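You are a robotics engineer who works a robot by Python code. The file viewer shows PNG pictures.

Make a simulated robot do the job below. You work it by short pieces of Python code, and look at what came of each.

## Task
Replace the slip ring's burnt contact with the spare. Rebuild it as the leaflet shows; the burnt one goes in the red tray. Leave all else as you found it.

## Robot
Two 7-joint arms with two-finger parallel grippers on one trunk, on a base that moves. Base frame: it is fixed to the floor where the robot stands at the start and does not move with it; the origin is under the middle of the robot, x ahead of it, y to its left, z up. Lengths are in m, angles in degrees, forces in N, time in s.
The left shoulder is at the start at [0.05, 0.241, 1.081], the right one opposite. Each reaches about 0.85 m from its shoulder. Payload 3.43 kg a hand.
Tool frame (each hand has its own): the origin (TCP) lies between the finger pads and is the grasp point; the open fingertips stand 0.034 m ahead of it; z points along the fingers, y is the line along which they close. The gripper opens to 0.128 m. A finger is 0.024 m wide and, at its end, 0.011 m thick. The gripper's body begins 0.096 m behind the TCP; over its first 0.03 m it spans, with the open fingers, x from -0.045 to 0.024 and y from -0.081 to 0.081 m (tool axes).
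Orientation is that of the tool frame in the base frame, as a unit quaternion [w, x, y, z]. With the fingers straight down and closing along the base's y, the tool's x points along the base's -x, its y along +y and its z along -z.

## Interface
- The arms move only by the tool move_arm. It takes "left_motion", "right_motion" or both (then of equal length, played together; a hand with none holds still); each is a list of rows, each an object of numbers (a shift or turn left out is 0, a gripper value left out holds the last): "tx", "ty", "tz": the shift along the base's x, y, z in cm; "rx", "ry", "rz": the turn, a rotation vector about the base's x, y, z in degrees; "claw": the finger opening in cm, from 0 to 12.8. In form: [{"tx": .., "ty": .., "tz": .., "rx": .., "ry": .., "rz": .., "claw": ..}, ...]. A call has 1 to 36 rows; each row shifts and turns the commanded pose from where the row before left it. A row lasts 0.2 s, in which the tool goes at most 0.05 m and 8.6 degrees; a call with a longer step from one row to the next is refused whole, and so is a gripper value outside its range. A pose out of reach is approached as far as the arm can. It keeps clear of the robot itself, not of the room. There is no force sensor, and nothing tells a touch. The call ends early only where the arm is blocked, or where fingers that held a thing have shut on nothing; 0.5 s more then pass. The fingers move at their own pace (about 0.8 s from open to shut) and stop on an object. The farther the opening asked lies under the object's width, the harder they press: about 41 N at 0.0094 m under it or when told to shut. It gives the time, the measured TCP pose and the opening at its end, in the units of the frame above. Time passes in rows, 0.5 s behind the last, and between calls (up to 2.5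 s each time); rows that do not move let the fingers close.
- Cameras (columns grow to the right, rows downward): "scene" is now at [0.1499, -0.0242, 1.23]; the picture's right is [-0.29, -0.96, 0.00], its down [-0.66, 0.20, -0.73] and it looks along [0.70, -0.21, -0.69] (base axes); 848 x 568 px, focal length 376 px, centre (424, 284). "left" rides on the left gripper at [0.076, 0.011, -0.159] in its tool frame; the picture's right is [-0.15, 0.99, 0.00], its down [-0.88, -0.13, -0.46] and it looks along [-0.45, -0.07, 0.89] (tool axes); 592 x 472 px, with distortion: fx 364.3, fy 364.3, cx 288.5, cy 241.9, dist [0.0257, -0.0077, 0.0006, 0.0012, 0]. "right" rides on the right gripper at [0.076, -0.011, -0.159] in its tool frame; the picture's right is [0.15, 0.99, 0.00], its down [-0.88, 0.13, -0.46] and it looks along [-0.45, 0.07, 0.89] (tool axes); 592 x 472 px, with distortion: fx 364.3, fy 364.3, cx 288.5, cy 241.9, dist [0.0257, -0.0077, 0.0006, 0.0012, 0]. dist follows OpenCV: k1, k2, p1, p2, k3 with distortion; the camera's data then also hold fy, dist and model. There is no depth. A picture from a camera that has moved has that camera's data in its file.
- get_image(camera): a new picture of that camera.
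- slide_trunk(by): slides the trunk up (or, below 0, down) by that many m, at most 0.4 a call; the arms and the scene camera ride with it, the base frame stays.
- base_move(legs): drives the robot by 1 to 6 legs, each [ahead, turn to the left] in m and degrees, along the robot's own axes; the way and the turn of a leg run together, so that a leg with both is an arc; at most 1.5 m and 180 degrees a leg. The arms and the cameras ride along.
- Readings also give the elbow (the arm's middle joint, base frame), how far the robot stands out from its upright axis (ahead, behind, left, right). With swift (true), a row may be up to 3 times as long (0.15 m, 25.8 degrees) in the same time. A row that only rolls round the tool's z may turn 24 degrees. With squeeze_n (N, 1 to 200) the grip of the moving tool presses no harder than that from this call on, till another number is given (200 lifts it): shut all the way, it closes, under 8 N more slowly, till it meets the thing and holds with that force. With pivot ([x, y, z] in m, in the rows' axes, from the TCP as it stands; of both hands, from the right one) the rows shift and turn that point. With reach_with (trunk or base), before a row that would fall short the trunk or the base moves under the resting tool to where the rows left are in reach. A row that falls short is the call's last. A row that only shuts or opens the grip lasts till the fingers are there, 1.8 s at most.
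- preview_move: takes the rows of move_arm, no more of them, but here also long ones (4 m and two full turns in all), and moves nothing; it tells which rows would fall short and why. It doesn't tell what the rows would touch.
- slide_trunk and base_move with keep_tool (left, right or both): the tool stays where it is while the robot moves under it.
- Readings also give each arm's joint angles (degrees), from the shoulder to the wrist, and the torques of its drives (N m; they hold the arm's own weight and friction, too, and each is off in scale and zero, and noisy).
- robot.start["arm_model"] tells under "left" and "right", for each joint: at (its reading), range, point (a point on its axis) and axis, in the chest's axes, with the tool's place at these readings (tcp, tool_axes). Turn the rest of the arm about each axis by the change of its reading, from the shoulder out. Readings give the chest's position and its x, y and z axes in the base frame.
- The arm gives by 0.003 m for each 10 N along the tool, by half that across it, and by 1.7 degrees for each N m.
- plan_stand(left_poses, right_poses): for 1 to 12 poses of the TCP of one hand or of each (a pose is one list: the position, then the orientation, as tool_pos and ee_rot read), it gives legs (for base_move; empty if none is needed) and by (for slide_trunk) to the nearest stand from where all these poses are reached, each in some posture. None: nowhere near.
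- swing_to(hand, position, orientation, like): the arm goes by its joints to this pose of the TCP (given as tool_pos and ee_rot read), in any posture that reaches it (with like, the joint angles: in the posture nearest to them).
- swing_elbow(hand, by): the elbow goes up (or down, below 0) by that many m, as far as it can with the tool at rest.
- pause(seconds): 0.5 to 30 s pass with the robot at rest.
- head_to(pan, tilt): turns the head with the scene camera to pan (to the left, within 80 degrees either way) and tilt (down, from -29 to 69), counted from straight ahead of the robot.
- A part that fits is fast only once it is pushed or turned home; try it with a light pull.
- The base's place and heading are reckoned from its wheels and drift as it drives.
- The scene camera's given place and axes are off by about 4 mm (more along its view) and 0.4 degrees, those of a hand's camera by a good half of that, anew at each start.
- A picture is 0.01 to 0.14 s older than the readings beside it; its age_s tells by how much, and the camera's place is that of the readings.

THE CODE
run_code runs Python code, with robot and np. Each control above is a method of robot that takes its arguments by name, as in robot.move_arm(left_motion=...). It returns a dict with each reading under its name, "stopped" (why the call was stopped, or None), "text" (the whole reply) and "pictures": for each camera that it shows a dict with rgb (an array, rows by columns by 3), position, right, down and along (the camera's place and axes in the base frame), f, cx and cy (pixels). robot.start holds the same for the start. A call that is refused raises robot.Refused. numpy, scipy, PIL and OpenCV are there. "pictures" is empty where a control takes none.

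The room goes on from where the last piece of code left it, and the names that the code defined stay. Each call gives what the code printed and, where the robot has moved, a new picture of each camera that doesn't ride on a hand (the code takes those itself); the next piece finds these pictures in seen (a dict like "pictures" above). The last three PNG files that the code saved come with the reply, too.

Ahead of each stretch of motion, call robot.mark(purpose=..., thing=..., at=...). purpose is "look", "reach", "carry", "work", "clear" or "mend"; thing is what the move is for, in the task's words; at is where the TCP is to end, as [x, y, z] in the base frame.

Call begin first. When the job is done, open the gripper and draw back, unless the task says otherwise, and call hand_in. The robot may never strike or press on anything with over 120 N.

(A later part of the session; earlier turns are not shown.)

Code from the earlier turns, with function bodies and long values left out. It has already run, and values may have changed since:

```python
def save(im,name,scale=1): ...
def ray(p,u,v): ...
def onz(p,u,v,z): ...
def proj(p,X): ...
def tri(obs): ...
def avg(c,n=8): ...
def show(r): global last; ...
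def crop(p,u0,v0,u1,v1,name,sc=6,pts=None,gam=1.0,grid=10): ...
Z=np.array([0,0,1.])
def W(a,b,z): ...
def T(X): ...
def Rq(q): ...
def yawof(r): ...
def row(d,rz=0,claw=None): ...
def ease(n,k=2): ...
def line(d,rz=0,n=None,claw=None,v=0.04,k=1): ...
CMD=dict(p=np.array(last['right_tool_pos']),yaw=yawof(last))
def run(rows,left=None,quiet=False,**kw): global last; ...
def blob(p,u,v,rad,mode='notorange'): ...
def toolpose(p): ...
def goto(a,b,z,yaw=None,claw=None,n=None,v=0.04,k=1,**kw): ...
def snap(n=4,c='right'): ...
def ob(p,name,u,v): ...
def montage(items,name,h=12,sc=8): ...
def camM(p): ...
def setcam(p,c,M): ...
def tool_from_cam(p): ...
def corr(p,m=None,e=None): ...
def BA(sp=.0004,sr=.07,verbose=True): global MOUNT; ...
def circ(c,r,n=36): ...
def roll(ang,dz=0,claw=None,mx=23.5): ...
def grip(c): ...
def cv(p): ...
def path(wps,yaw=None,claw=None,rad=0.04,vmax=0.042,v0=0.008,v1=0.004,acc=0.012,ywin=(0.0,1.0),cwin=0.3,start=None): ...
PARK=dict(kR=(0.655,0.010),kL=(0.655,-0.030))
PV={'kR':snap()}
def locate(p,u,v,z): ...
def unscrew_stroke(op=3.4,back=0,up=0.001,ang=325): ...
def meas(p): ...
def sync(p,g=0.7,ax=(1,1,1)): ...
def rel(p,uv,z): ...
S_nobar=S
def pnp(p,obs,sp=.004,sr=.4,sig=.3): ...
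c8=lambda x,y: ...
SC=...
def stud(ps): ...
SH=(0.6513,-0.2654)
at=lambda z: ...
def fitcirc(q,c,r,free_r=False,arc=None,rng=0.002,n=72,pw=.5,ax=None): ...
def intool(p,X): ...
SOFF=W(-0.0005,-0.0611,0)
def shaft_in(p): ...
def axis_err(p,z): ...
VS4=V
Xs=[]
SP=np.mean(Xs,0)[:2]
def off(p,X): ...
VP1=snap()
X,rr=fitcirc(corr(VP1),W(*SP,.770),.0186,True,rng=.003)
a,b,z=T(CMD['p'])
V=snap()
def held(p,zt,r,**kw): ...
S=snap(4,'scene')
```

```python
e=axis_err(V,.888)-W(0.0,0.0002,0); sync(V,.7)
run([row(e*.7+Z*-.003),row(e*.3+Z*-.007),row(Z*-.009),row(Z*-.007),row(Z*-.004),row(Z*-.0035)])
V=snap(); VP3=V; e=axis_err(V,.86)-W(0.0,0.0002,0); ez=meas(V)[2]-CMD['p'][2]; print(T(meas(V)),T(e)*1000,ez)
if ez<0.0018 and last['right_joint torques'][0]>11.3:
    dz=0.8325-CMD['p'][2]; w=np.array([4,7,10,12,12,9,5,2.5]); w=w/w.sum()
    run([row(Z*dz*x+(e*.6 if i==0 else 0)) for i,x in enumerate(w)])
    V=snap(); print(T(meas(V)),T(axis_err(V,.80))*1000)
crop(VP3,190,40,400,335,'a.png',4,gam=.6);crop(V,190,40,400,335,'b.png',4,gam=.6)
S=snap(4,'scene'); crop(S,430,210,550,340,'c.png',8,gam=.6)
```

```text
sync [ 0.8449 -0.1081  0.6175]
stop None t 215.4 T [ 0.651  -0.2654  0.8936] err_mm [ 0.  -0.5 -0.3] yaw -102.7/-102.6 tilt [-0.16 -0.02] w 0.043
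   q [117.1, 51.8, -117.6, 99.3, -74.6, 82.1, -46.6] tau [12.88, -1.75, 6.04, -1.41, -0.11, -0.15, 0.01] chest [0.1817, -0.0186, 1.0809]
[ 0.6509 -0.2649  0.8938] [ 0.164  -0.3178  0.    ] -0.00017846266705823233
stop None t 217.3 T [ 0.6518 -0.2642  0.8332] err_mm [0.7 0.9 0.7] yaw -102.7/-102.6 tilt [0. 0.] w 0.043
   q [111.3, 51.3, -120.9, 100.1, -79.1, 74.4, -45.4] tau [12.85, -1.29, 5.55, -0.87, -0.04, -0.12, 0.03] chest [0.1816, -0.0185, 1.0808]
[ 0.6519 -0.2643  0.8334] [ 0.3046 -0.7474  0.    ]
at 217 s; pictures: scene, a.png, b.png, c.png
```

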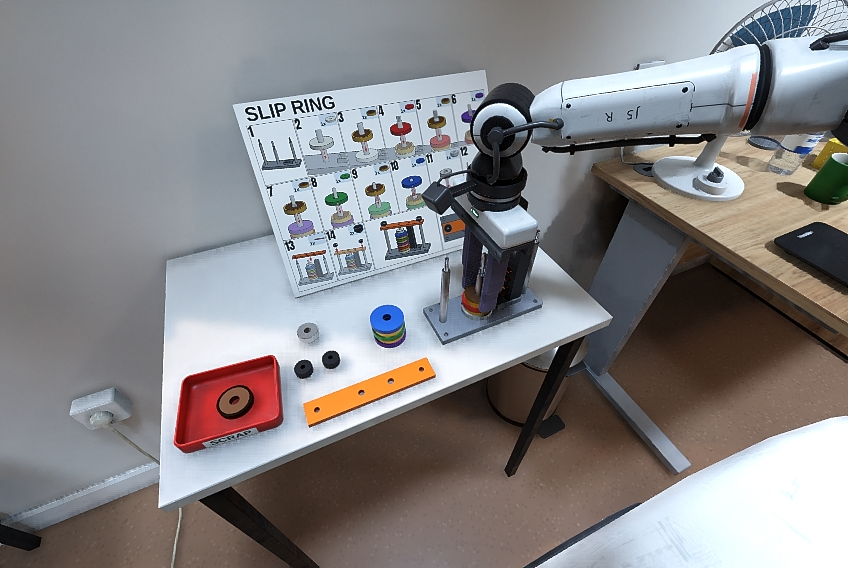

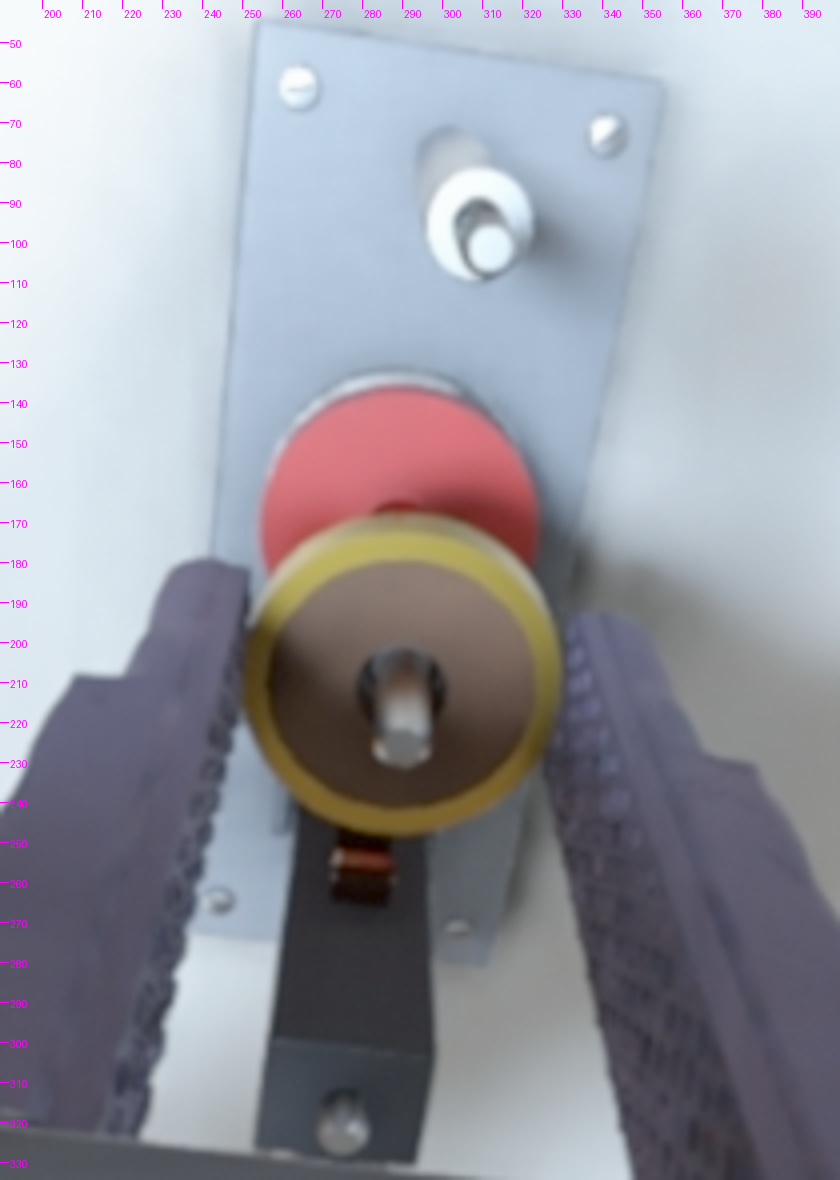

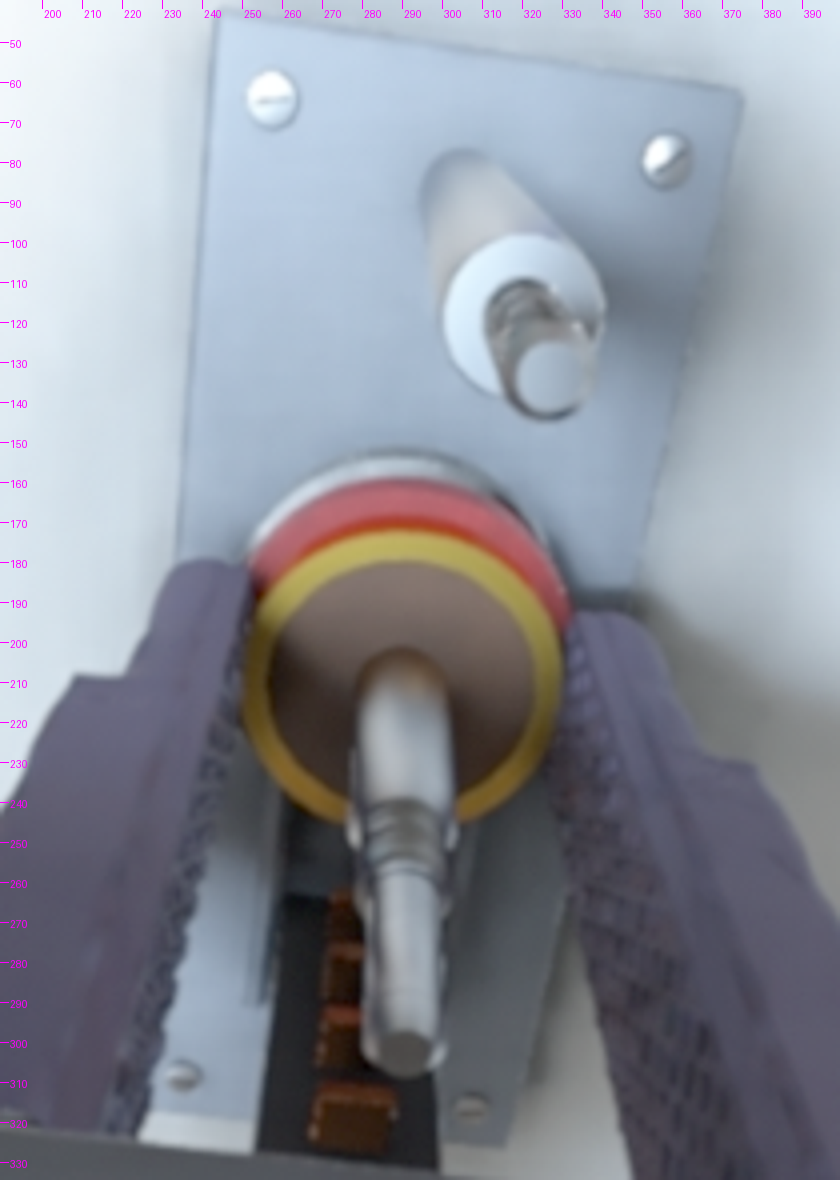

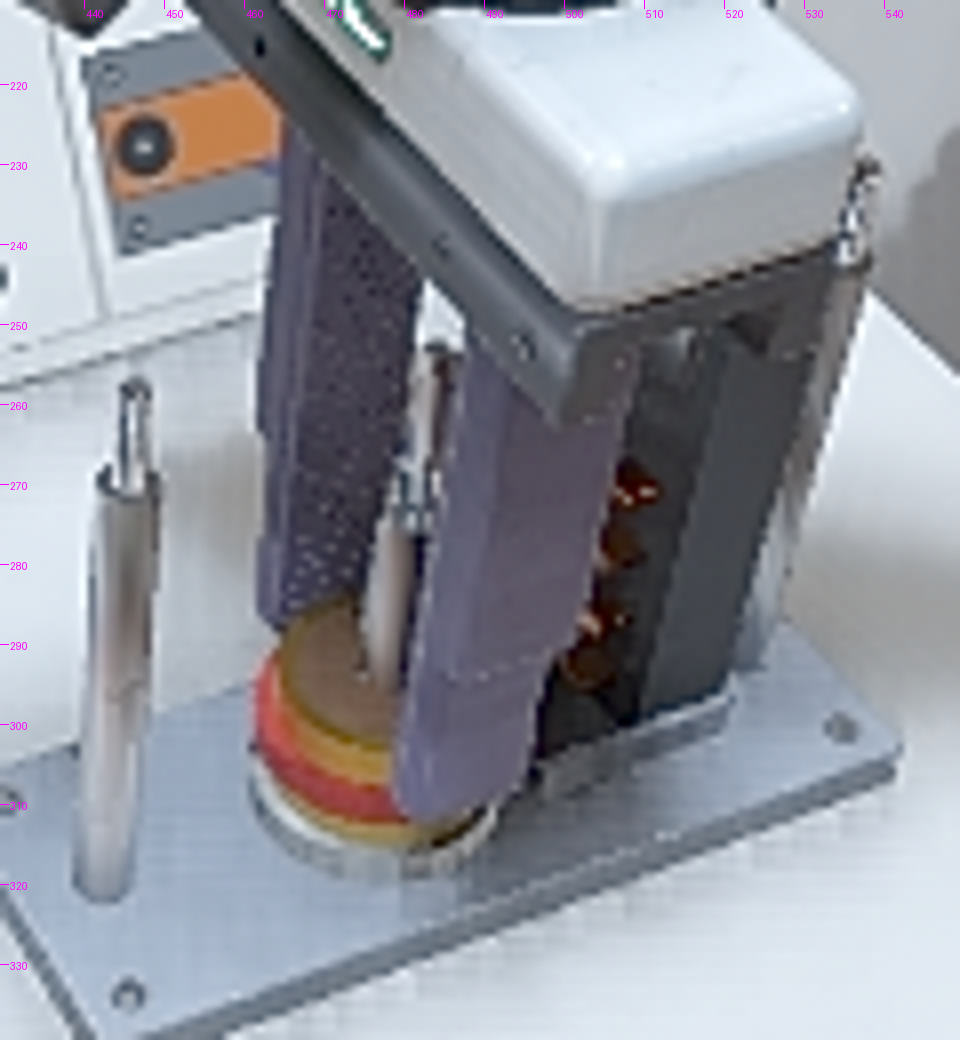

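```python
robot.mark(purpose='clear',thing='spare contact',at=list(CMD['p']))
run(line(W(0.0002,-0.0007,-0.0005),n=1)+grip(5.8)); VP4=snap()
robot.mark(purpose='reach',thing='pack of five rings',at=list(W(*PARK['pack'],0.7965)))
a,b,z=T(CMD['p'])
run(path([(a,b,0.952),(0.680,-0.198,0.952)],claw=6.4,rad=[(0.03,0.04)],v0=.012,v1=0.012))
V=snap(8); VQ0=V; q=corr(V); print(T(q['position']))
X,rr=fitcirc(q,W(*PARK['pack'],.804),.025,True,rng=.004); print(T(X),rr)
X2,r2=fitcirc(q,X,.00625,True,rng=.002); print(T(X2),r2)
u,v=proj(q,X).astype(int)
crop(V,u-45,v-45,u+45,v+45,'a.png',11,gam=.6);crop(V,u-15,v-15,u+15,v+15,'b.png',30,proj(q,circ(X,.00625)),gam=.45,grid=5)
S=snap(8,'scene'); crop(S,360,230,550,360,'c.png',7,gam=.6)
```

```text
stop None t 218.2 T [ 0.6519 -0.2673  0.8328] err_mm [ 0.7 -1.5  0.8] yaw -102.7/-102.6 tilt [0. 0.] w 0.0578
   q [111.2, 51.4, -120.9, 99.9, -79.2, 74.3, -45.6] tau [12.98, -2.17, 5.94, -1.31, -0.03, -0.05, 0.01] chest [0.1816, -0.0185, 1.0807]
stop None t 220.3 T [ 0.6805 -0.1973  0.9526] err_mm [0.5 0.7 0.6] yaw -102.7/-102.6 tilt [0. 0.] w 0.0639
   q [120.1, 38.3, -114.3, 89.5, -66.8, 86.1, -43.8] tau [14.03, -0.96, 5.87, -2.25, -0.11, -0.18, 0.01] chest [0.1807, -0.0172, 1.0799]
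[ 0.6684 -0.1222  1.1107]
[ 0.6701 -0.1209  0.804 ] 0.02483841091175337
[ 0.6701 -0.1209  0.804 ] 0.005753848043280905
at 220 s; pictures: scene, a.png, b.png, c.png
```

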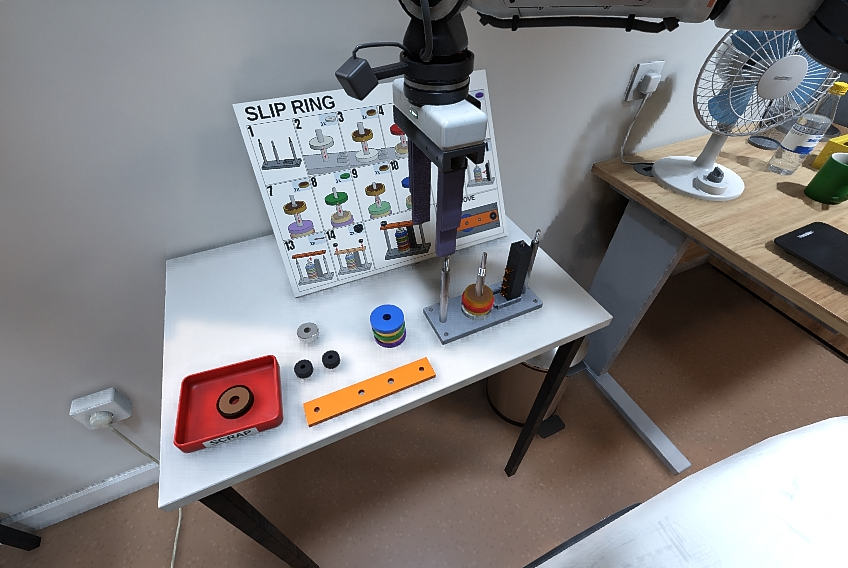

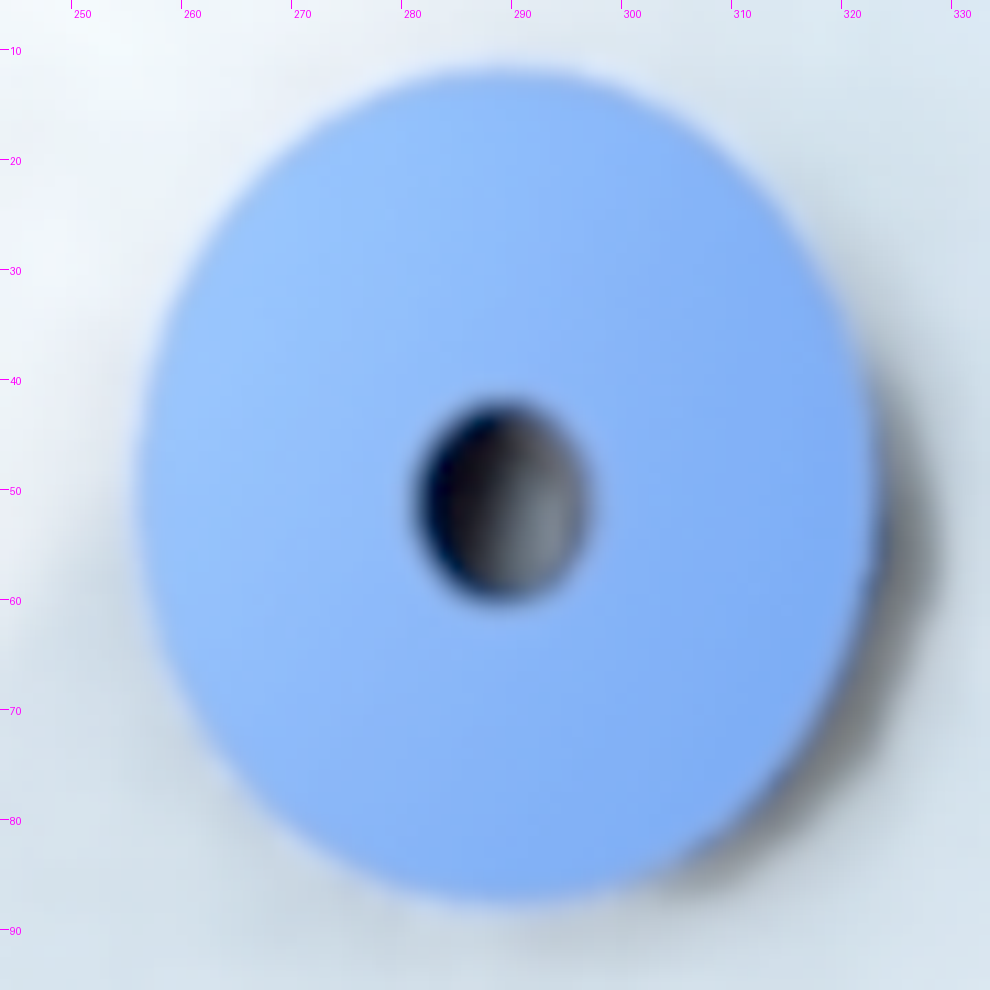

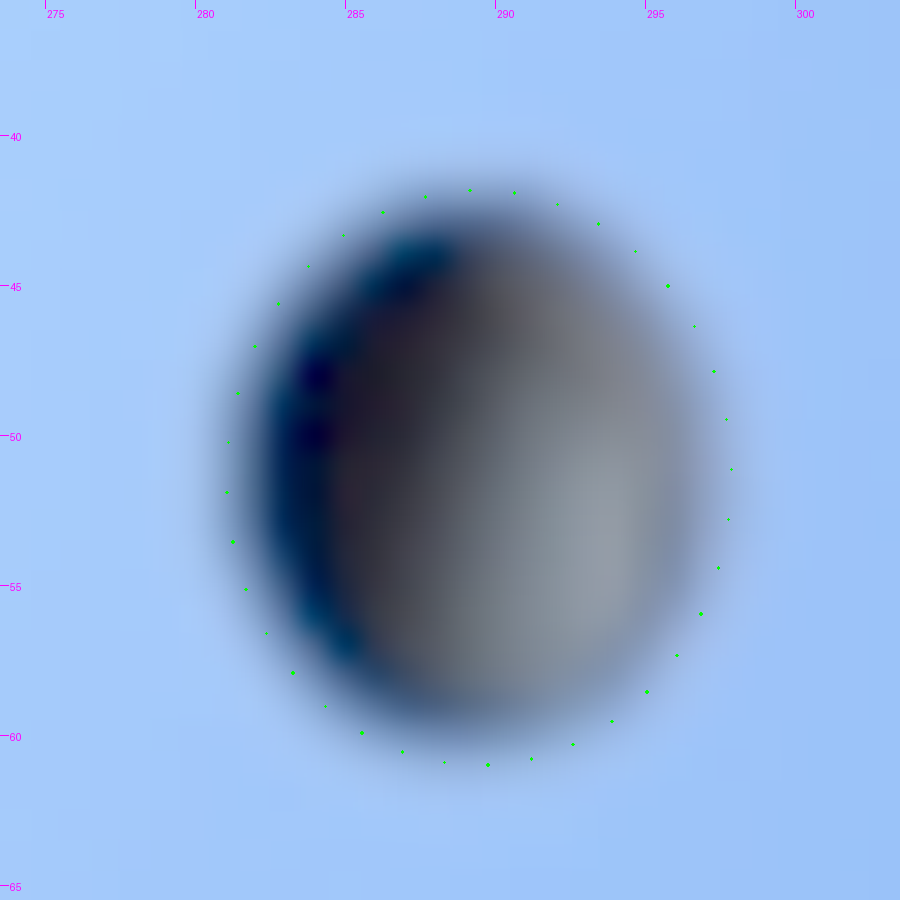

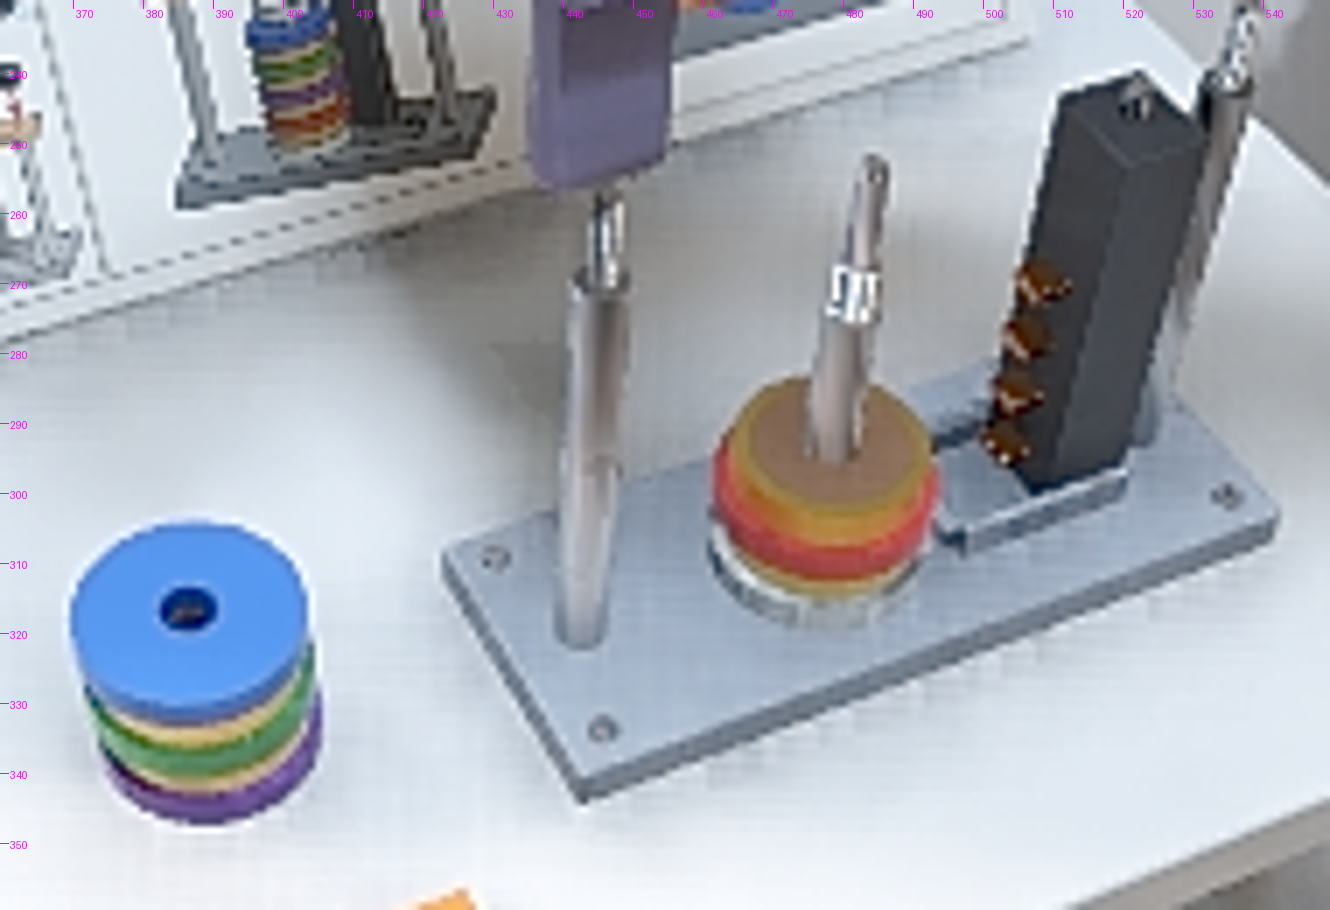

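```python
def packfit(p,ztop,c,name=None):
    q=corr(p); out={}; pts=[]
    X,rr=fitcirc(q,np.array([c[0],c[1],ztop]),.025,True,rng=.003,arc=[(190,350),(50,130)]); print('blue top',intool(p,X),rr); out['top']=X
    Xh,rh=fitcirc(q,X,.00625,True,rng=.001); print('hole',intool(p,Xh),rh)
    for nm,dz in [('blue bot',-.008),('green top',-.018),('green bot',-.026),('purple top',-.036),('purple bot',-.044)]:
        Y,_=fitcirc(q,X+Z*dz,.025,False,rng=.0012,arc=[(30,160)]); print(nm,intool(p,Y)); out[nm]=Y; pts.append(circ(Y,.025,60)[4:28])
    if name: crop(p,225,150,355,295,name,7,proj(q,np.vstack(pts+[circ(X,.025,60)])),gam=.6)
    return out
o=packfit(PV['pack'],.804,W(.6701,-.1209,0),'a.png');print()
o=packfit(VS4,.8072,W(.669,-.122,0),'b.png')
```

```text
blue top [ 2.7692  1.0343 -9.7734] 0.024803492403702963
hole [ 2.5416  0.9547 -9.774 ] 0.006137342649097822
blue bot [ 2.7595  0.979  -1.7734]
green top [1.3794 0.5278 8.2229]
green bot [ 1.6221  0.3412 16.2234]
purple top [ 1.7446 -0.2937 26.2233]
purple bot [ 0.3596  4.4657 34.223 ]

blue top [  0.7681   0.0519 -12.9334] 0.02476391421306308
hole [  0.5785  -0.0103 -12.934 ] 0.006189583099847943
blue bot [ 0.9282  0.0084 -4.9329]
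green top [ 0.1319 -0.0473  5.0647]
green bot [ 0.6968  0.1503 13.0665]
purple top [ 0.0184  0.0065 23.0644]
purple bot [ 0.2073  0.5474 31.065 ]
at 220 s; pictures: a.png, b.png
```

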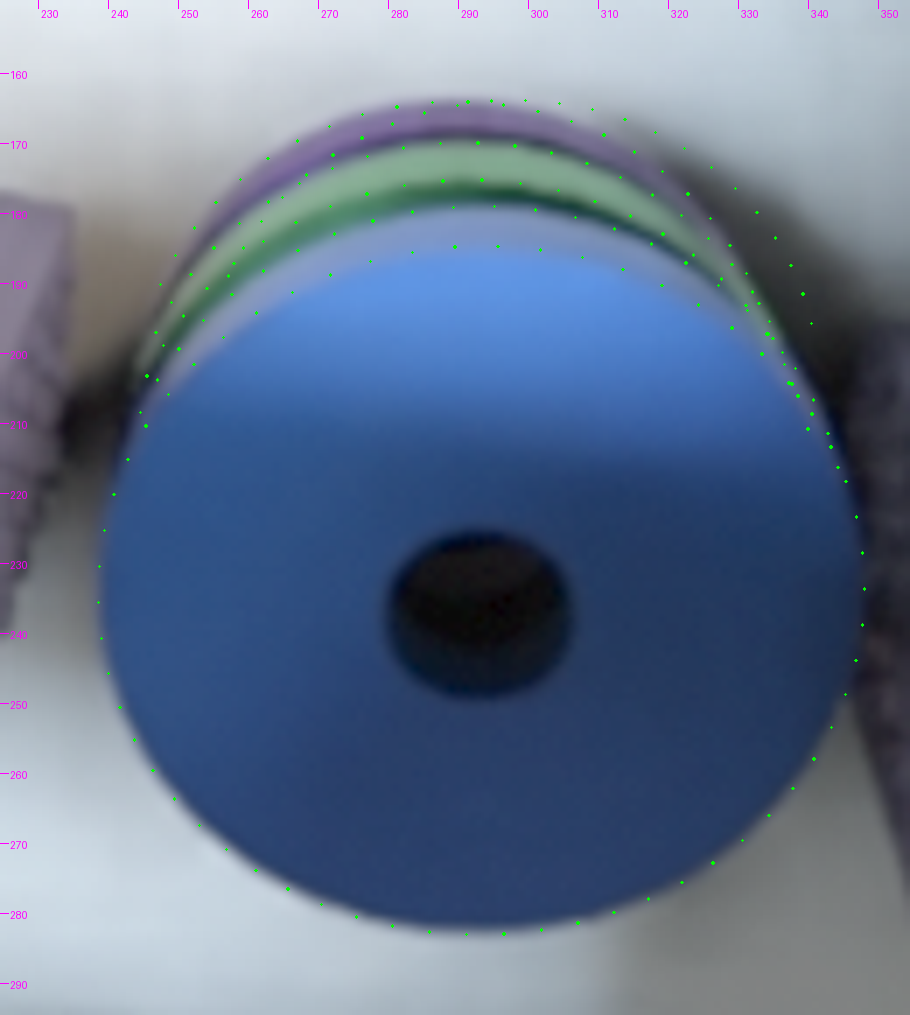

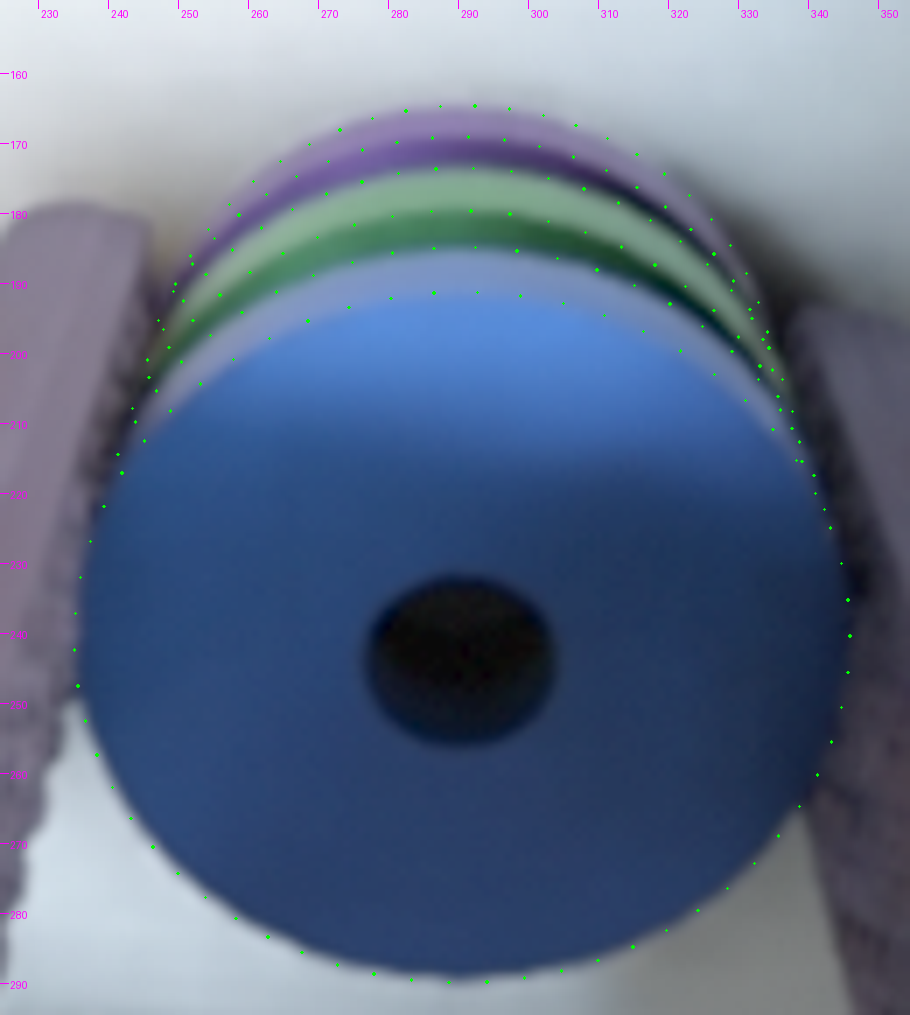

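```python
def scam(p):
    dR=camM(SC)@camM(S_nobar).T
    return setcam(p,SC['position'].copy(),camM(SC))
t,M=tool_from_cam(V)
pts=[t+M@np.array([x,y,-.096]) for x in(.024,) for y in np.r_[np.arange(-.08,.081,.01)]]+[t+M@np.array([x,y,.034]) for x in(-.012,.012) for y in(-.032,.032)]
crop(S,380,70,510,270,'a.png',6,proj(scam(S),np.array(pts)),gam=.6)
```

```text
at 220 s; pictures: a.png
```

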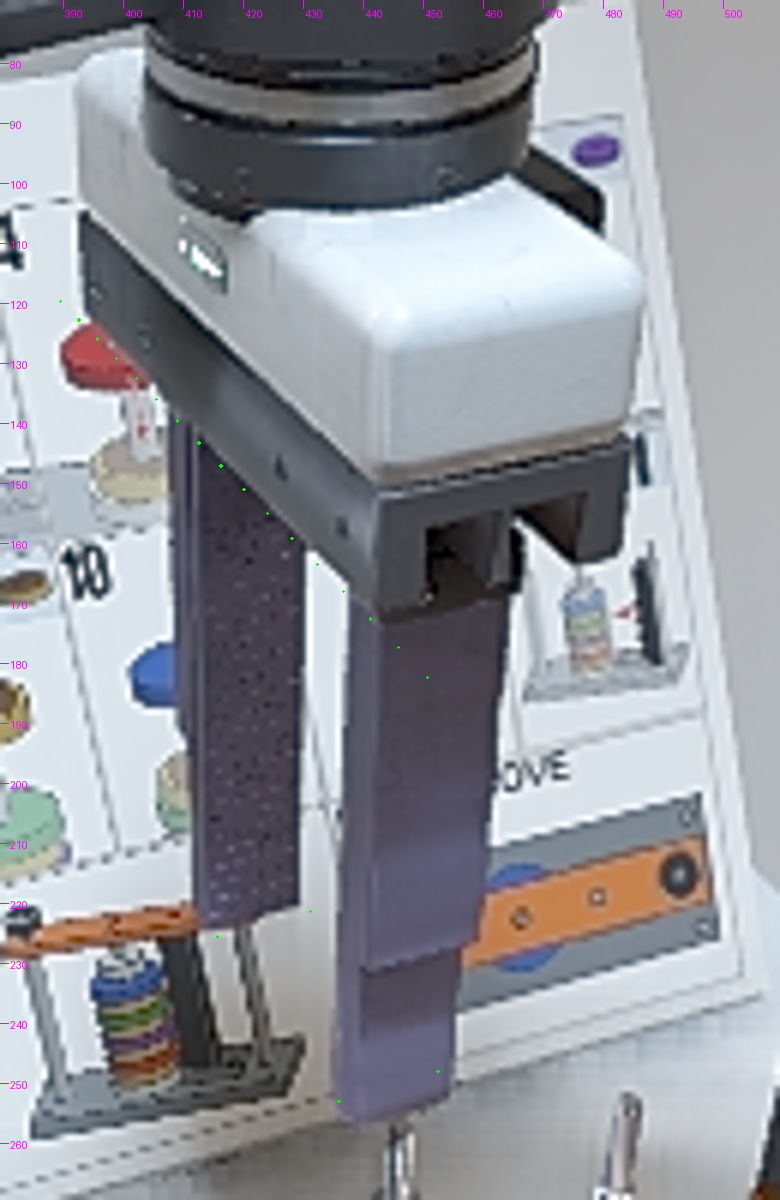

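```python
PK=(0.6688,-0.1225)
run(path([(*PK,0.952),(*PK,0.7955)],yaw=-36,rad=[(0.05,0.06)],ywin=(0,.55),v0=.015,v1=0.006))
V=snap(); VQ1=V; print(T(meas(V)))
def packfit(p,zt,name=None):
    q=corr(p); t,M=tool_from_cam(p); ax=(M[:,1],M[:,0]); out={}; pts=[]
    X,rr=fitcirc(q,t+M[:,2]*zt,.025,True,rng=.003,arc=[(200,340),(50,130)],ax=ax); print('blue top',intool(p,X),rr); out['top']=X
    Xh,rh=fitcirc(q,X,.00625,True,rng=.001,ax=ax); print('hole',intool(p,Xh),rh); out['hole']=Xh
    for nm,dz in [('blue bot',.008),('green top',.018),('green bot',.026),('purple top',.036),('purple bot',.044)]:
        Y,_=fitcirc(q,Xh+M[:,2]*dz,.025,False,rng=.0008,arc=[(35,145)],ax=ax); print(nm,intool(p,Y)); out[nm]=Y
        th=np.radians(np.arange(30,151,10)); pts.append(Y+.025*(np.outer(np.cos(th),ax[0])+np.outer(np.sin(th),ax[1])))
    if name: crop(p,215,150,365,295,name,7,proj(q,np.vstack(pts+[circ(X,.025,40)])),gam=.6)
    return out
o=packfit(V,meas(V)[2]-.804,'a.png')
```

```text
stop None t 223.4 T [ 0.6686 -0.1247  0.7955] err_mm [-0.2 -2.2  0. ] yaw -36.0/-36.0 tilt [-0.1   0.13] w 0.0639
   q [99.9, 30.1, -112.8, 92.4, -81.7, 72.1, -96.6] tau [15.43, 0.07, 5.89, -0.8, -0.13, -0.18, 0.0] chest [0.1808, -0.0172, 1.0803]
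[ 0.6691 -0.1236  0.7954]
blue top [ 2.4546  1.8148 -8.5828] 0.02457735662085868
hole [ 2.2975  1.8321 -8.5828] 0.006044369270289917
blue bot [ 2.3881  1.3875 -0.5828]
green top [1.931  0.963  9.4172]
green bot [ 2.1342  0.424  17.4172]
purple top [ 3.4331 -0.8954 27.4172]
purple bot [ 1.5136 -0.4089 35.4172]
at 223 s; pictures: scene, a.png
```

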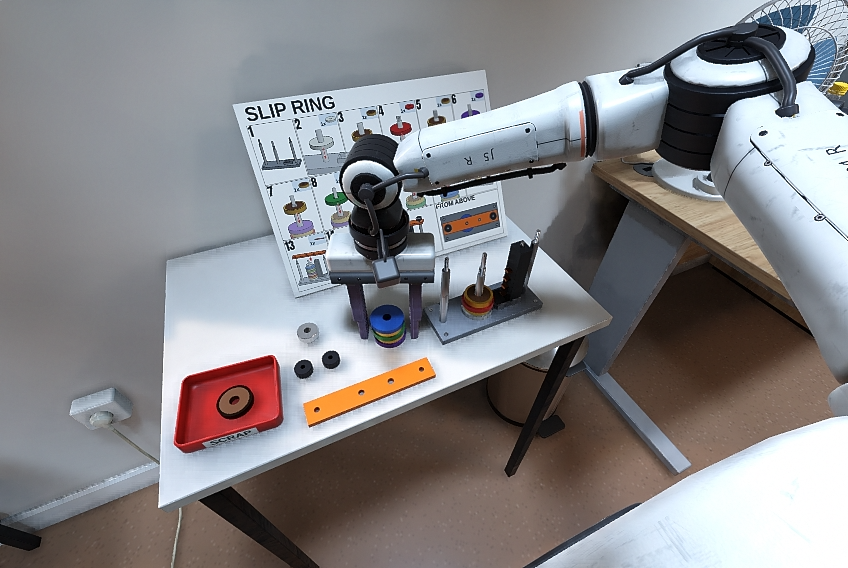

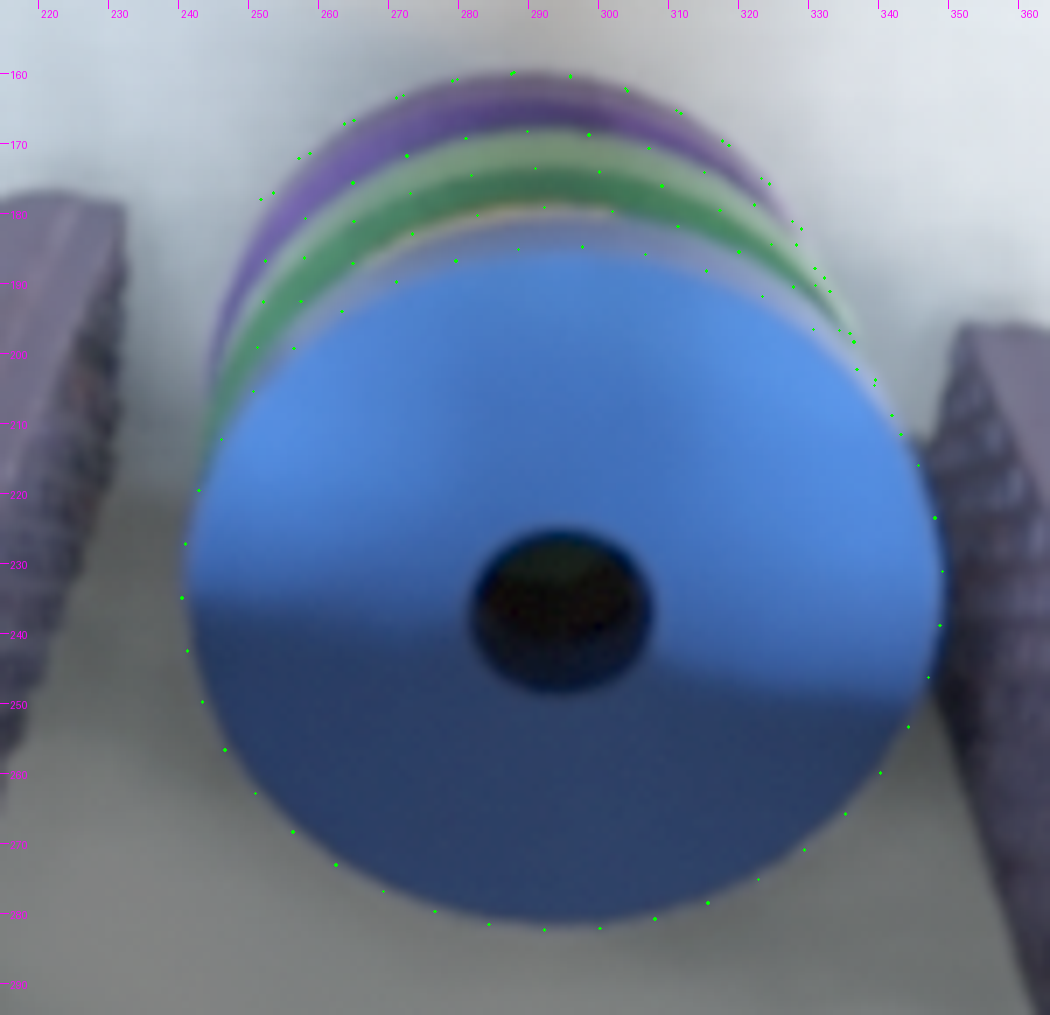

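```python
t,M=tool_from_cam(V); sync(V,.7)
S_a=snap(8,'scene')
run(line(M[:,0]*.0013,n=1)+grip(0),squeeze_n=24)
V=snap(8); VQ2=V; print(T(meas(V)))
o=packfit(V,-.0078,'a.png')
S=snap(8,'scene'); crop(S,355,290,425,360,'c.png',14,gam=.7)
```

```text
sync [ 0.3402 -1.148  -0.0828]
stop None t 224.7 T [ 0.6671 -0.1224  0.7964] err_mm [-0.7  0.4  1. ] yaw -36.0/-36.0 tilt [0.01 0.11] w 0.0496
   q [100.0, 30.1, -112.8, 92.6, -81.8, 72.1, -96.3] tau [14.96, -0.15, 5.65, -1.24, -0.02, 0.05, 0.04] chest [0.1808, -0.0172, 1.0803]
[ 0.6666 -0.122   0.796 ]
blue top [ 0.0901  0.0056 -7.8   ] 0.024877015092066718
hole [-0.0567  0.0144 -7.8   ] 0.006146870914097778
blue bot [0.5131 0.0478 0.2   ]
green top [ 0.0598  0.0437 10.2   ]
green bot [ 0.5062 -0.1188 18.2   ]
purple top [ 0.0039  0.3821 28.2   ]
purple bot [-0.1532  0.0074 36.2   ]
at 225 s; pictures: scene, a.png, c.png
```

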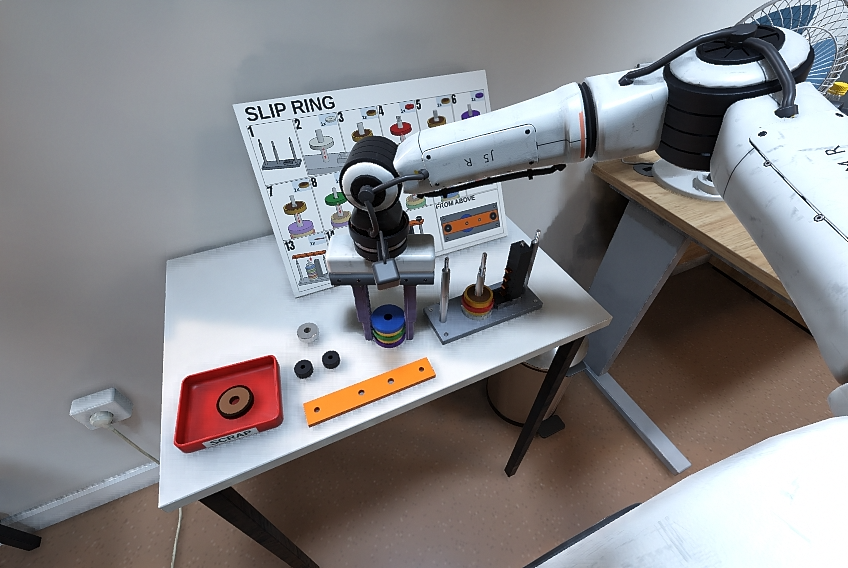

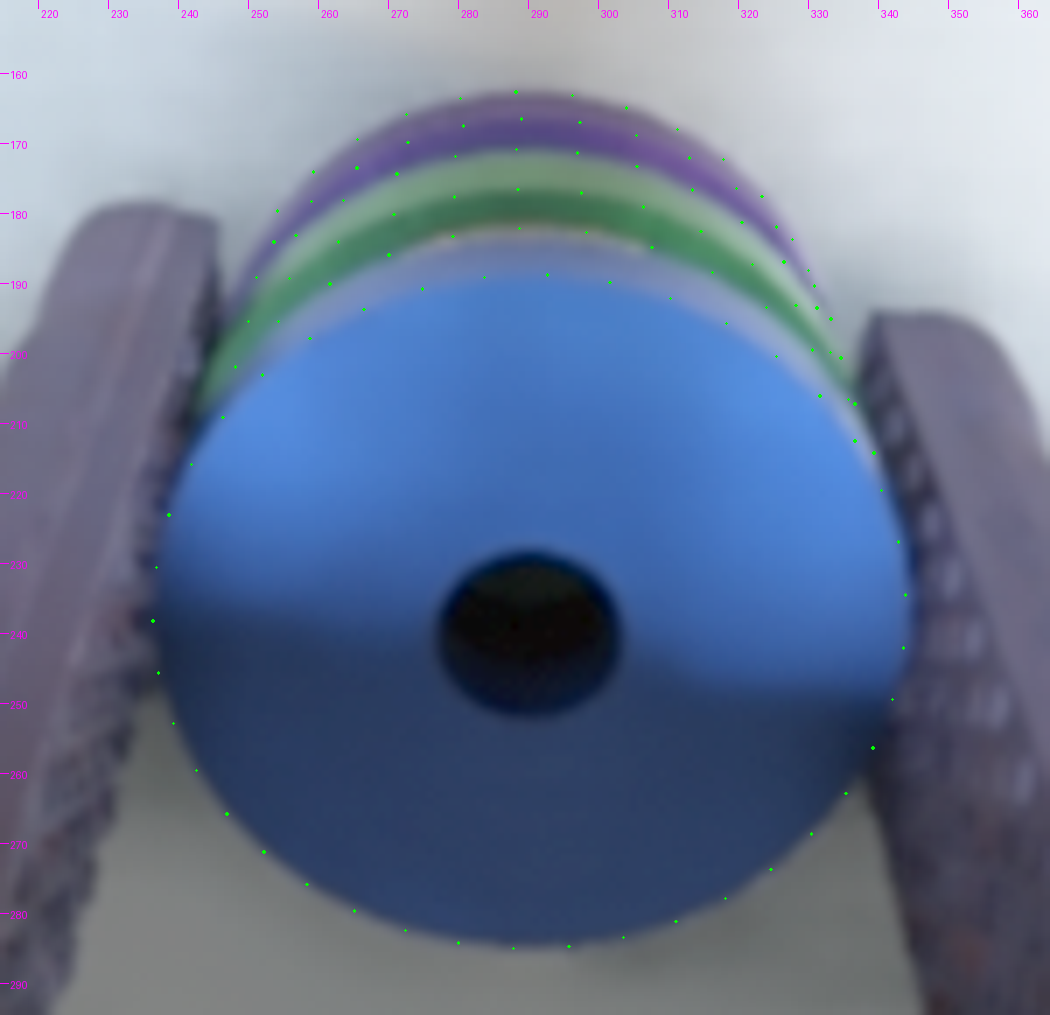

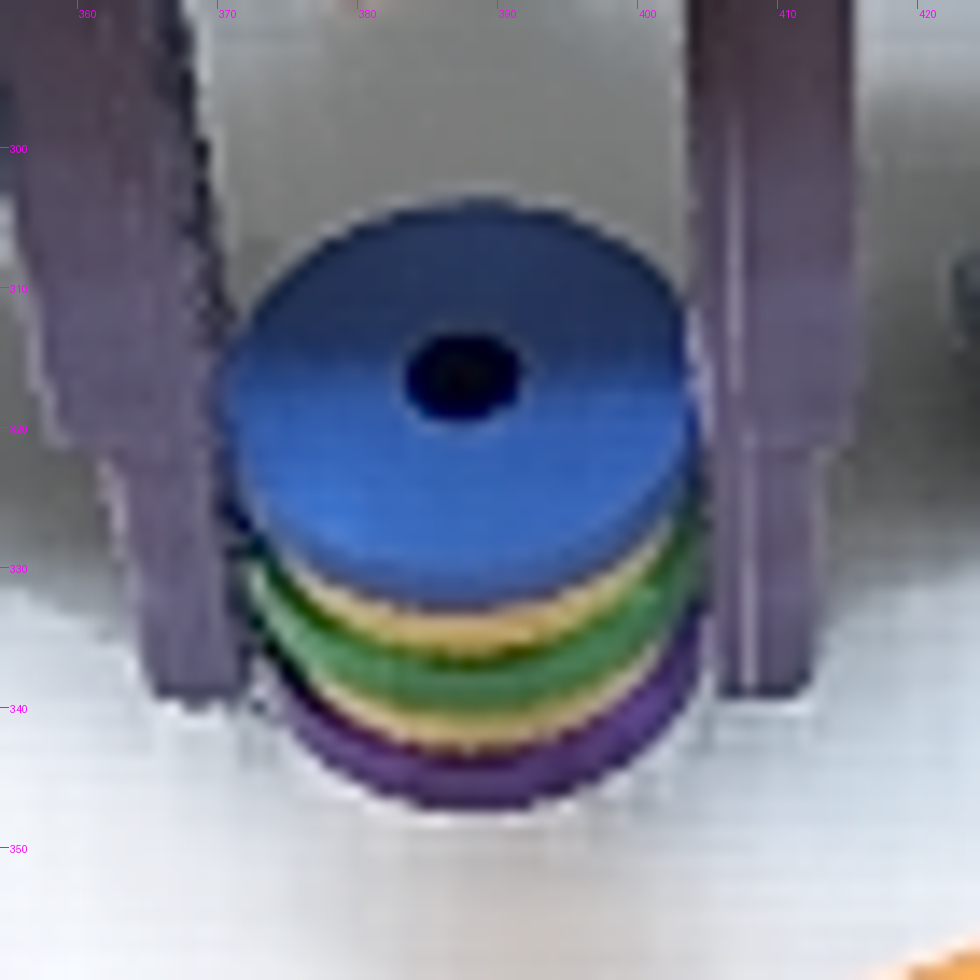

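```python
robot.mark(purpose='carry',thing='pack of five rings',at=list(W(*SH,0.842)))
a,b,z=T(CMD['p'])
rows=path([(a,b,0.96),(0.651,-0.2652,0.96),(0.651,-0.2652,0.927)],yaw=-102.6,ywin=(.4,.92),rad=[(0.045,0.04),(0.025,0.022)],vmax=0.024,acc=0.005,v0=0.008,v1=0.004)
print(len(rows)); run(rows)
V=snap(8); VQ3=V; print(T(meas(V)),T(axis_err(V,.888))*1000)
o=packfit(V,-.0078,'a.png')
S=snap(4,'scene'); crop(S,430,190,550,340,'c.png',7,gam=.6)
```

```text
19
stop None t 228.8 T [ 0.6505 -0.2645  0.9263] err_mm [-0.5  0.7 -0.7] yaw -102.3/-102.6 tilt [-0.09  0.07] w 0.0496
   q [120.1, 51.6, -115.9, 98.3, -72.1, 86.0, -47.5] tau [13.25, -1.71, 6.41, -1.72, -0.08, -0.17, 0.0] chest [0.1809, -0.0173, 1.0803]
[ 0.65   -0.2643  0.926 ] [ 0.5563 -1.0665  0.    ]
blue top [ 0.2589  0.1682 -7.8   ] 0.02492246220727612
hole [-0.0301  0.0278 -7.8   ] 0.006173058068916031
blue bot [0.3846 0.0896 0.2   ]
green top [ 0.0475 -0.0327 10.2   ]
green bot [ 0.5247 -0.0419 18.2   ]
purple top [-0.1432  0.1759 28.2   ]
purple bot [ 0.3377  0.3517 36.2   ]
at 229 s; pictures: scene, a.png, c.png
```

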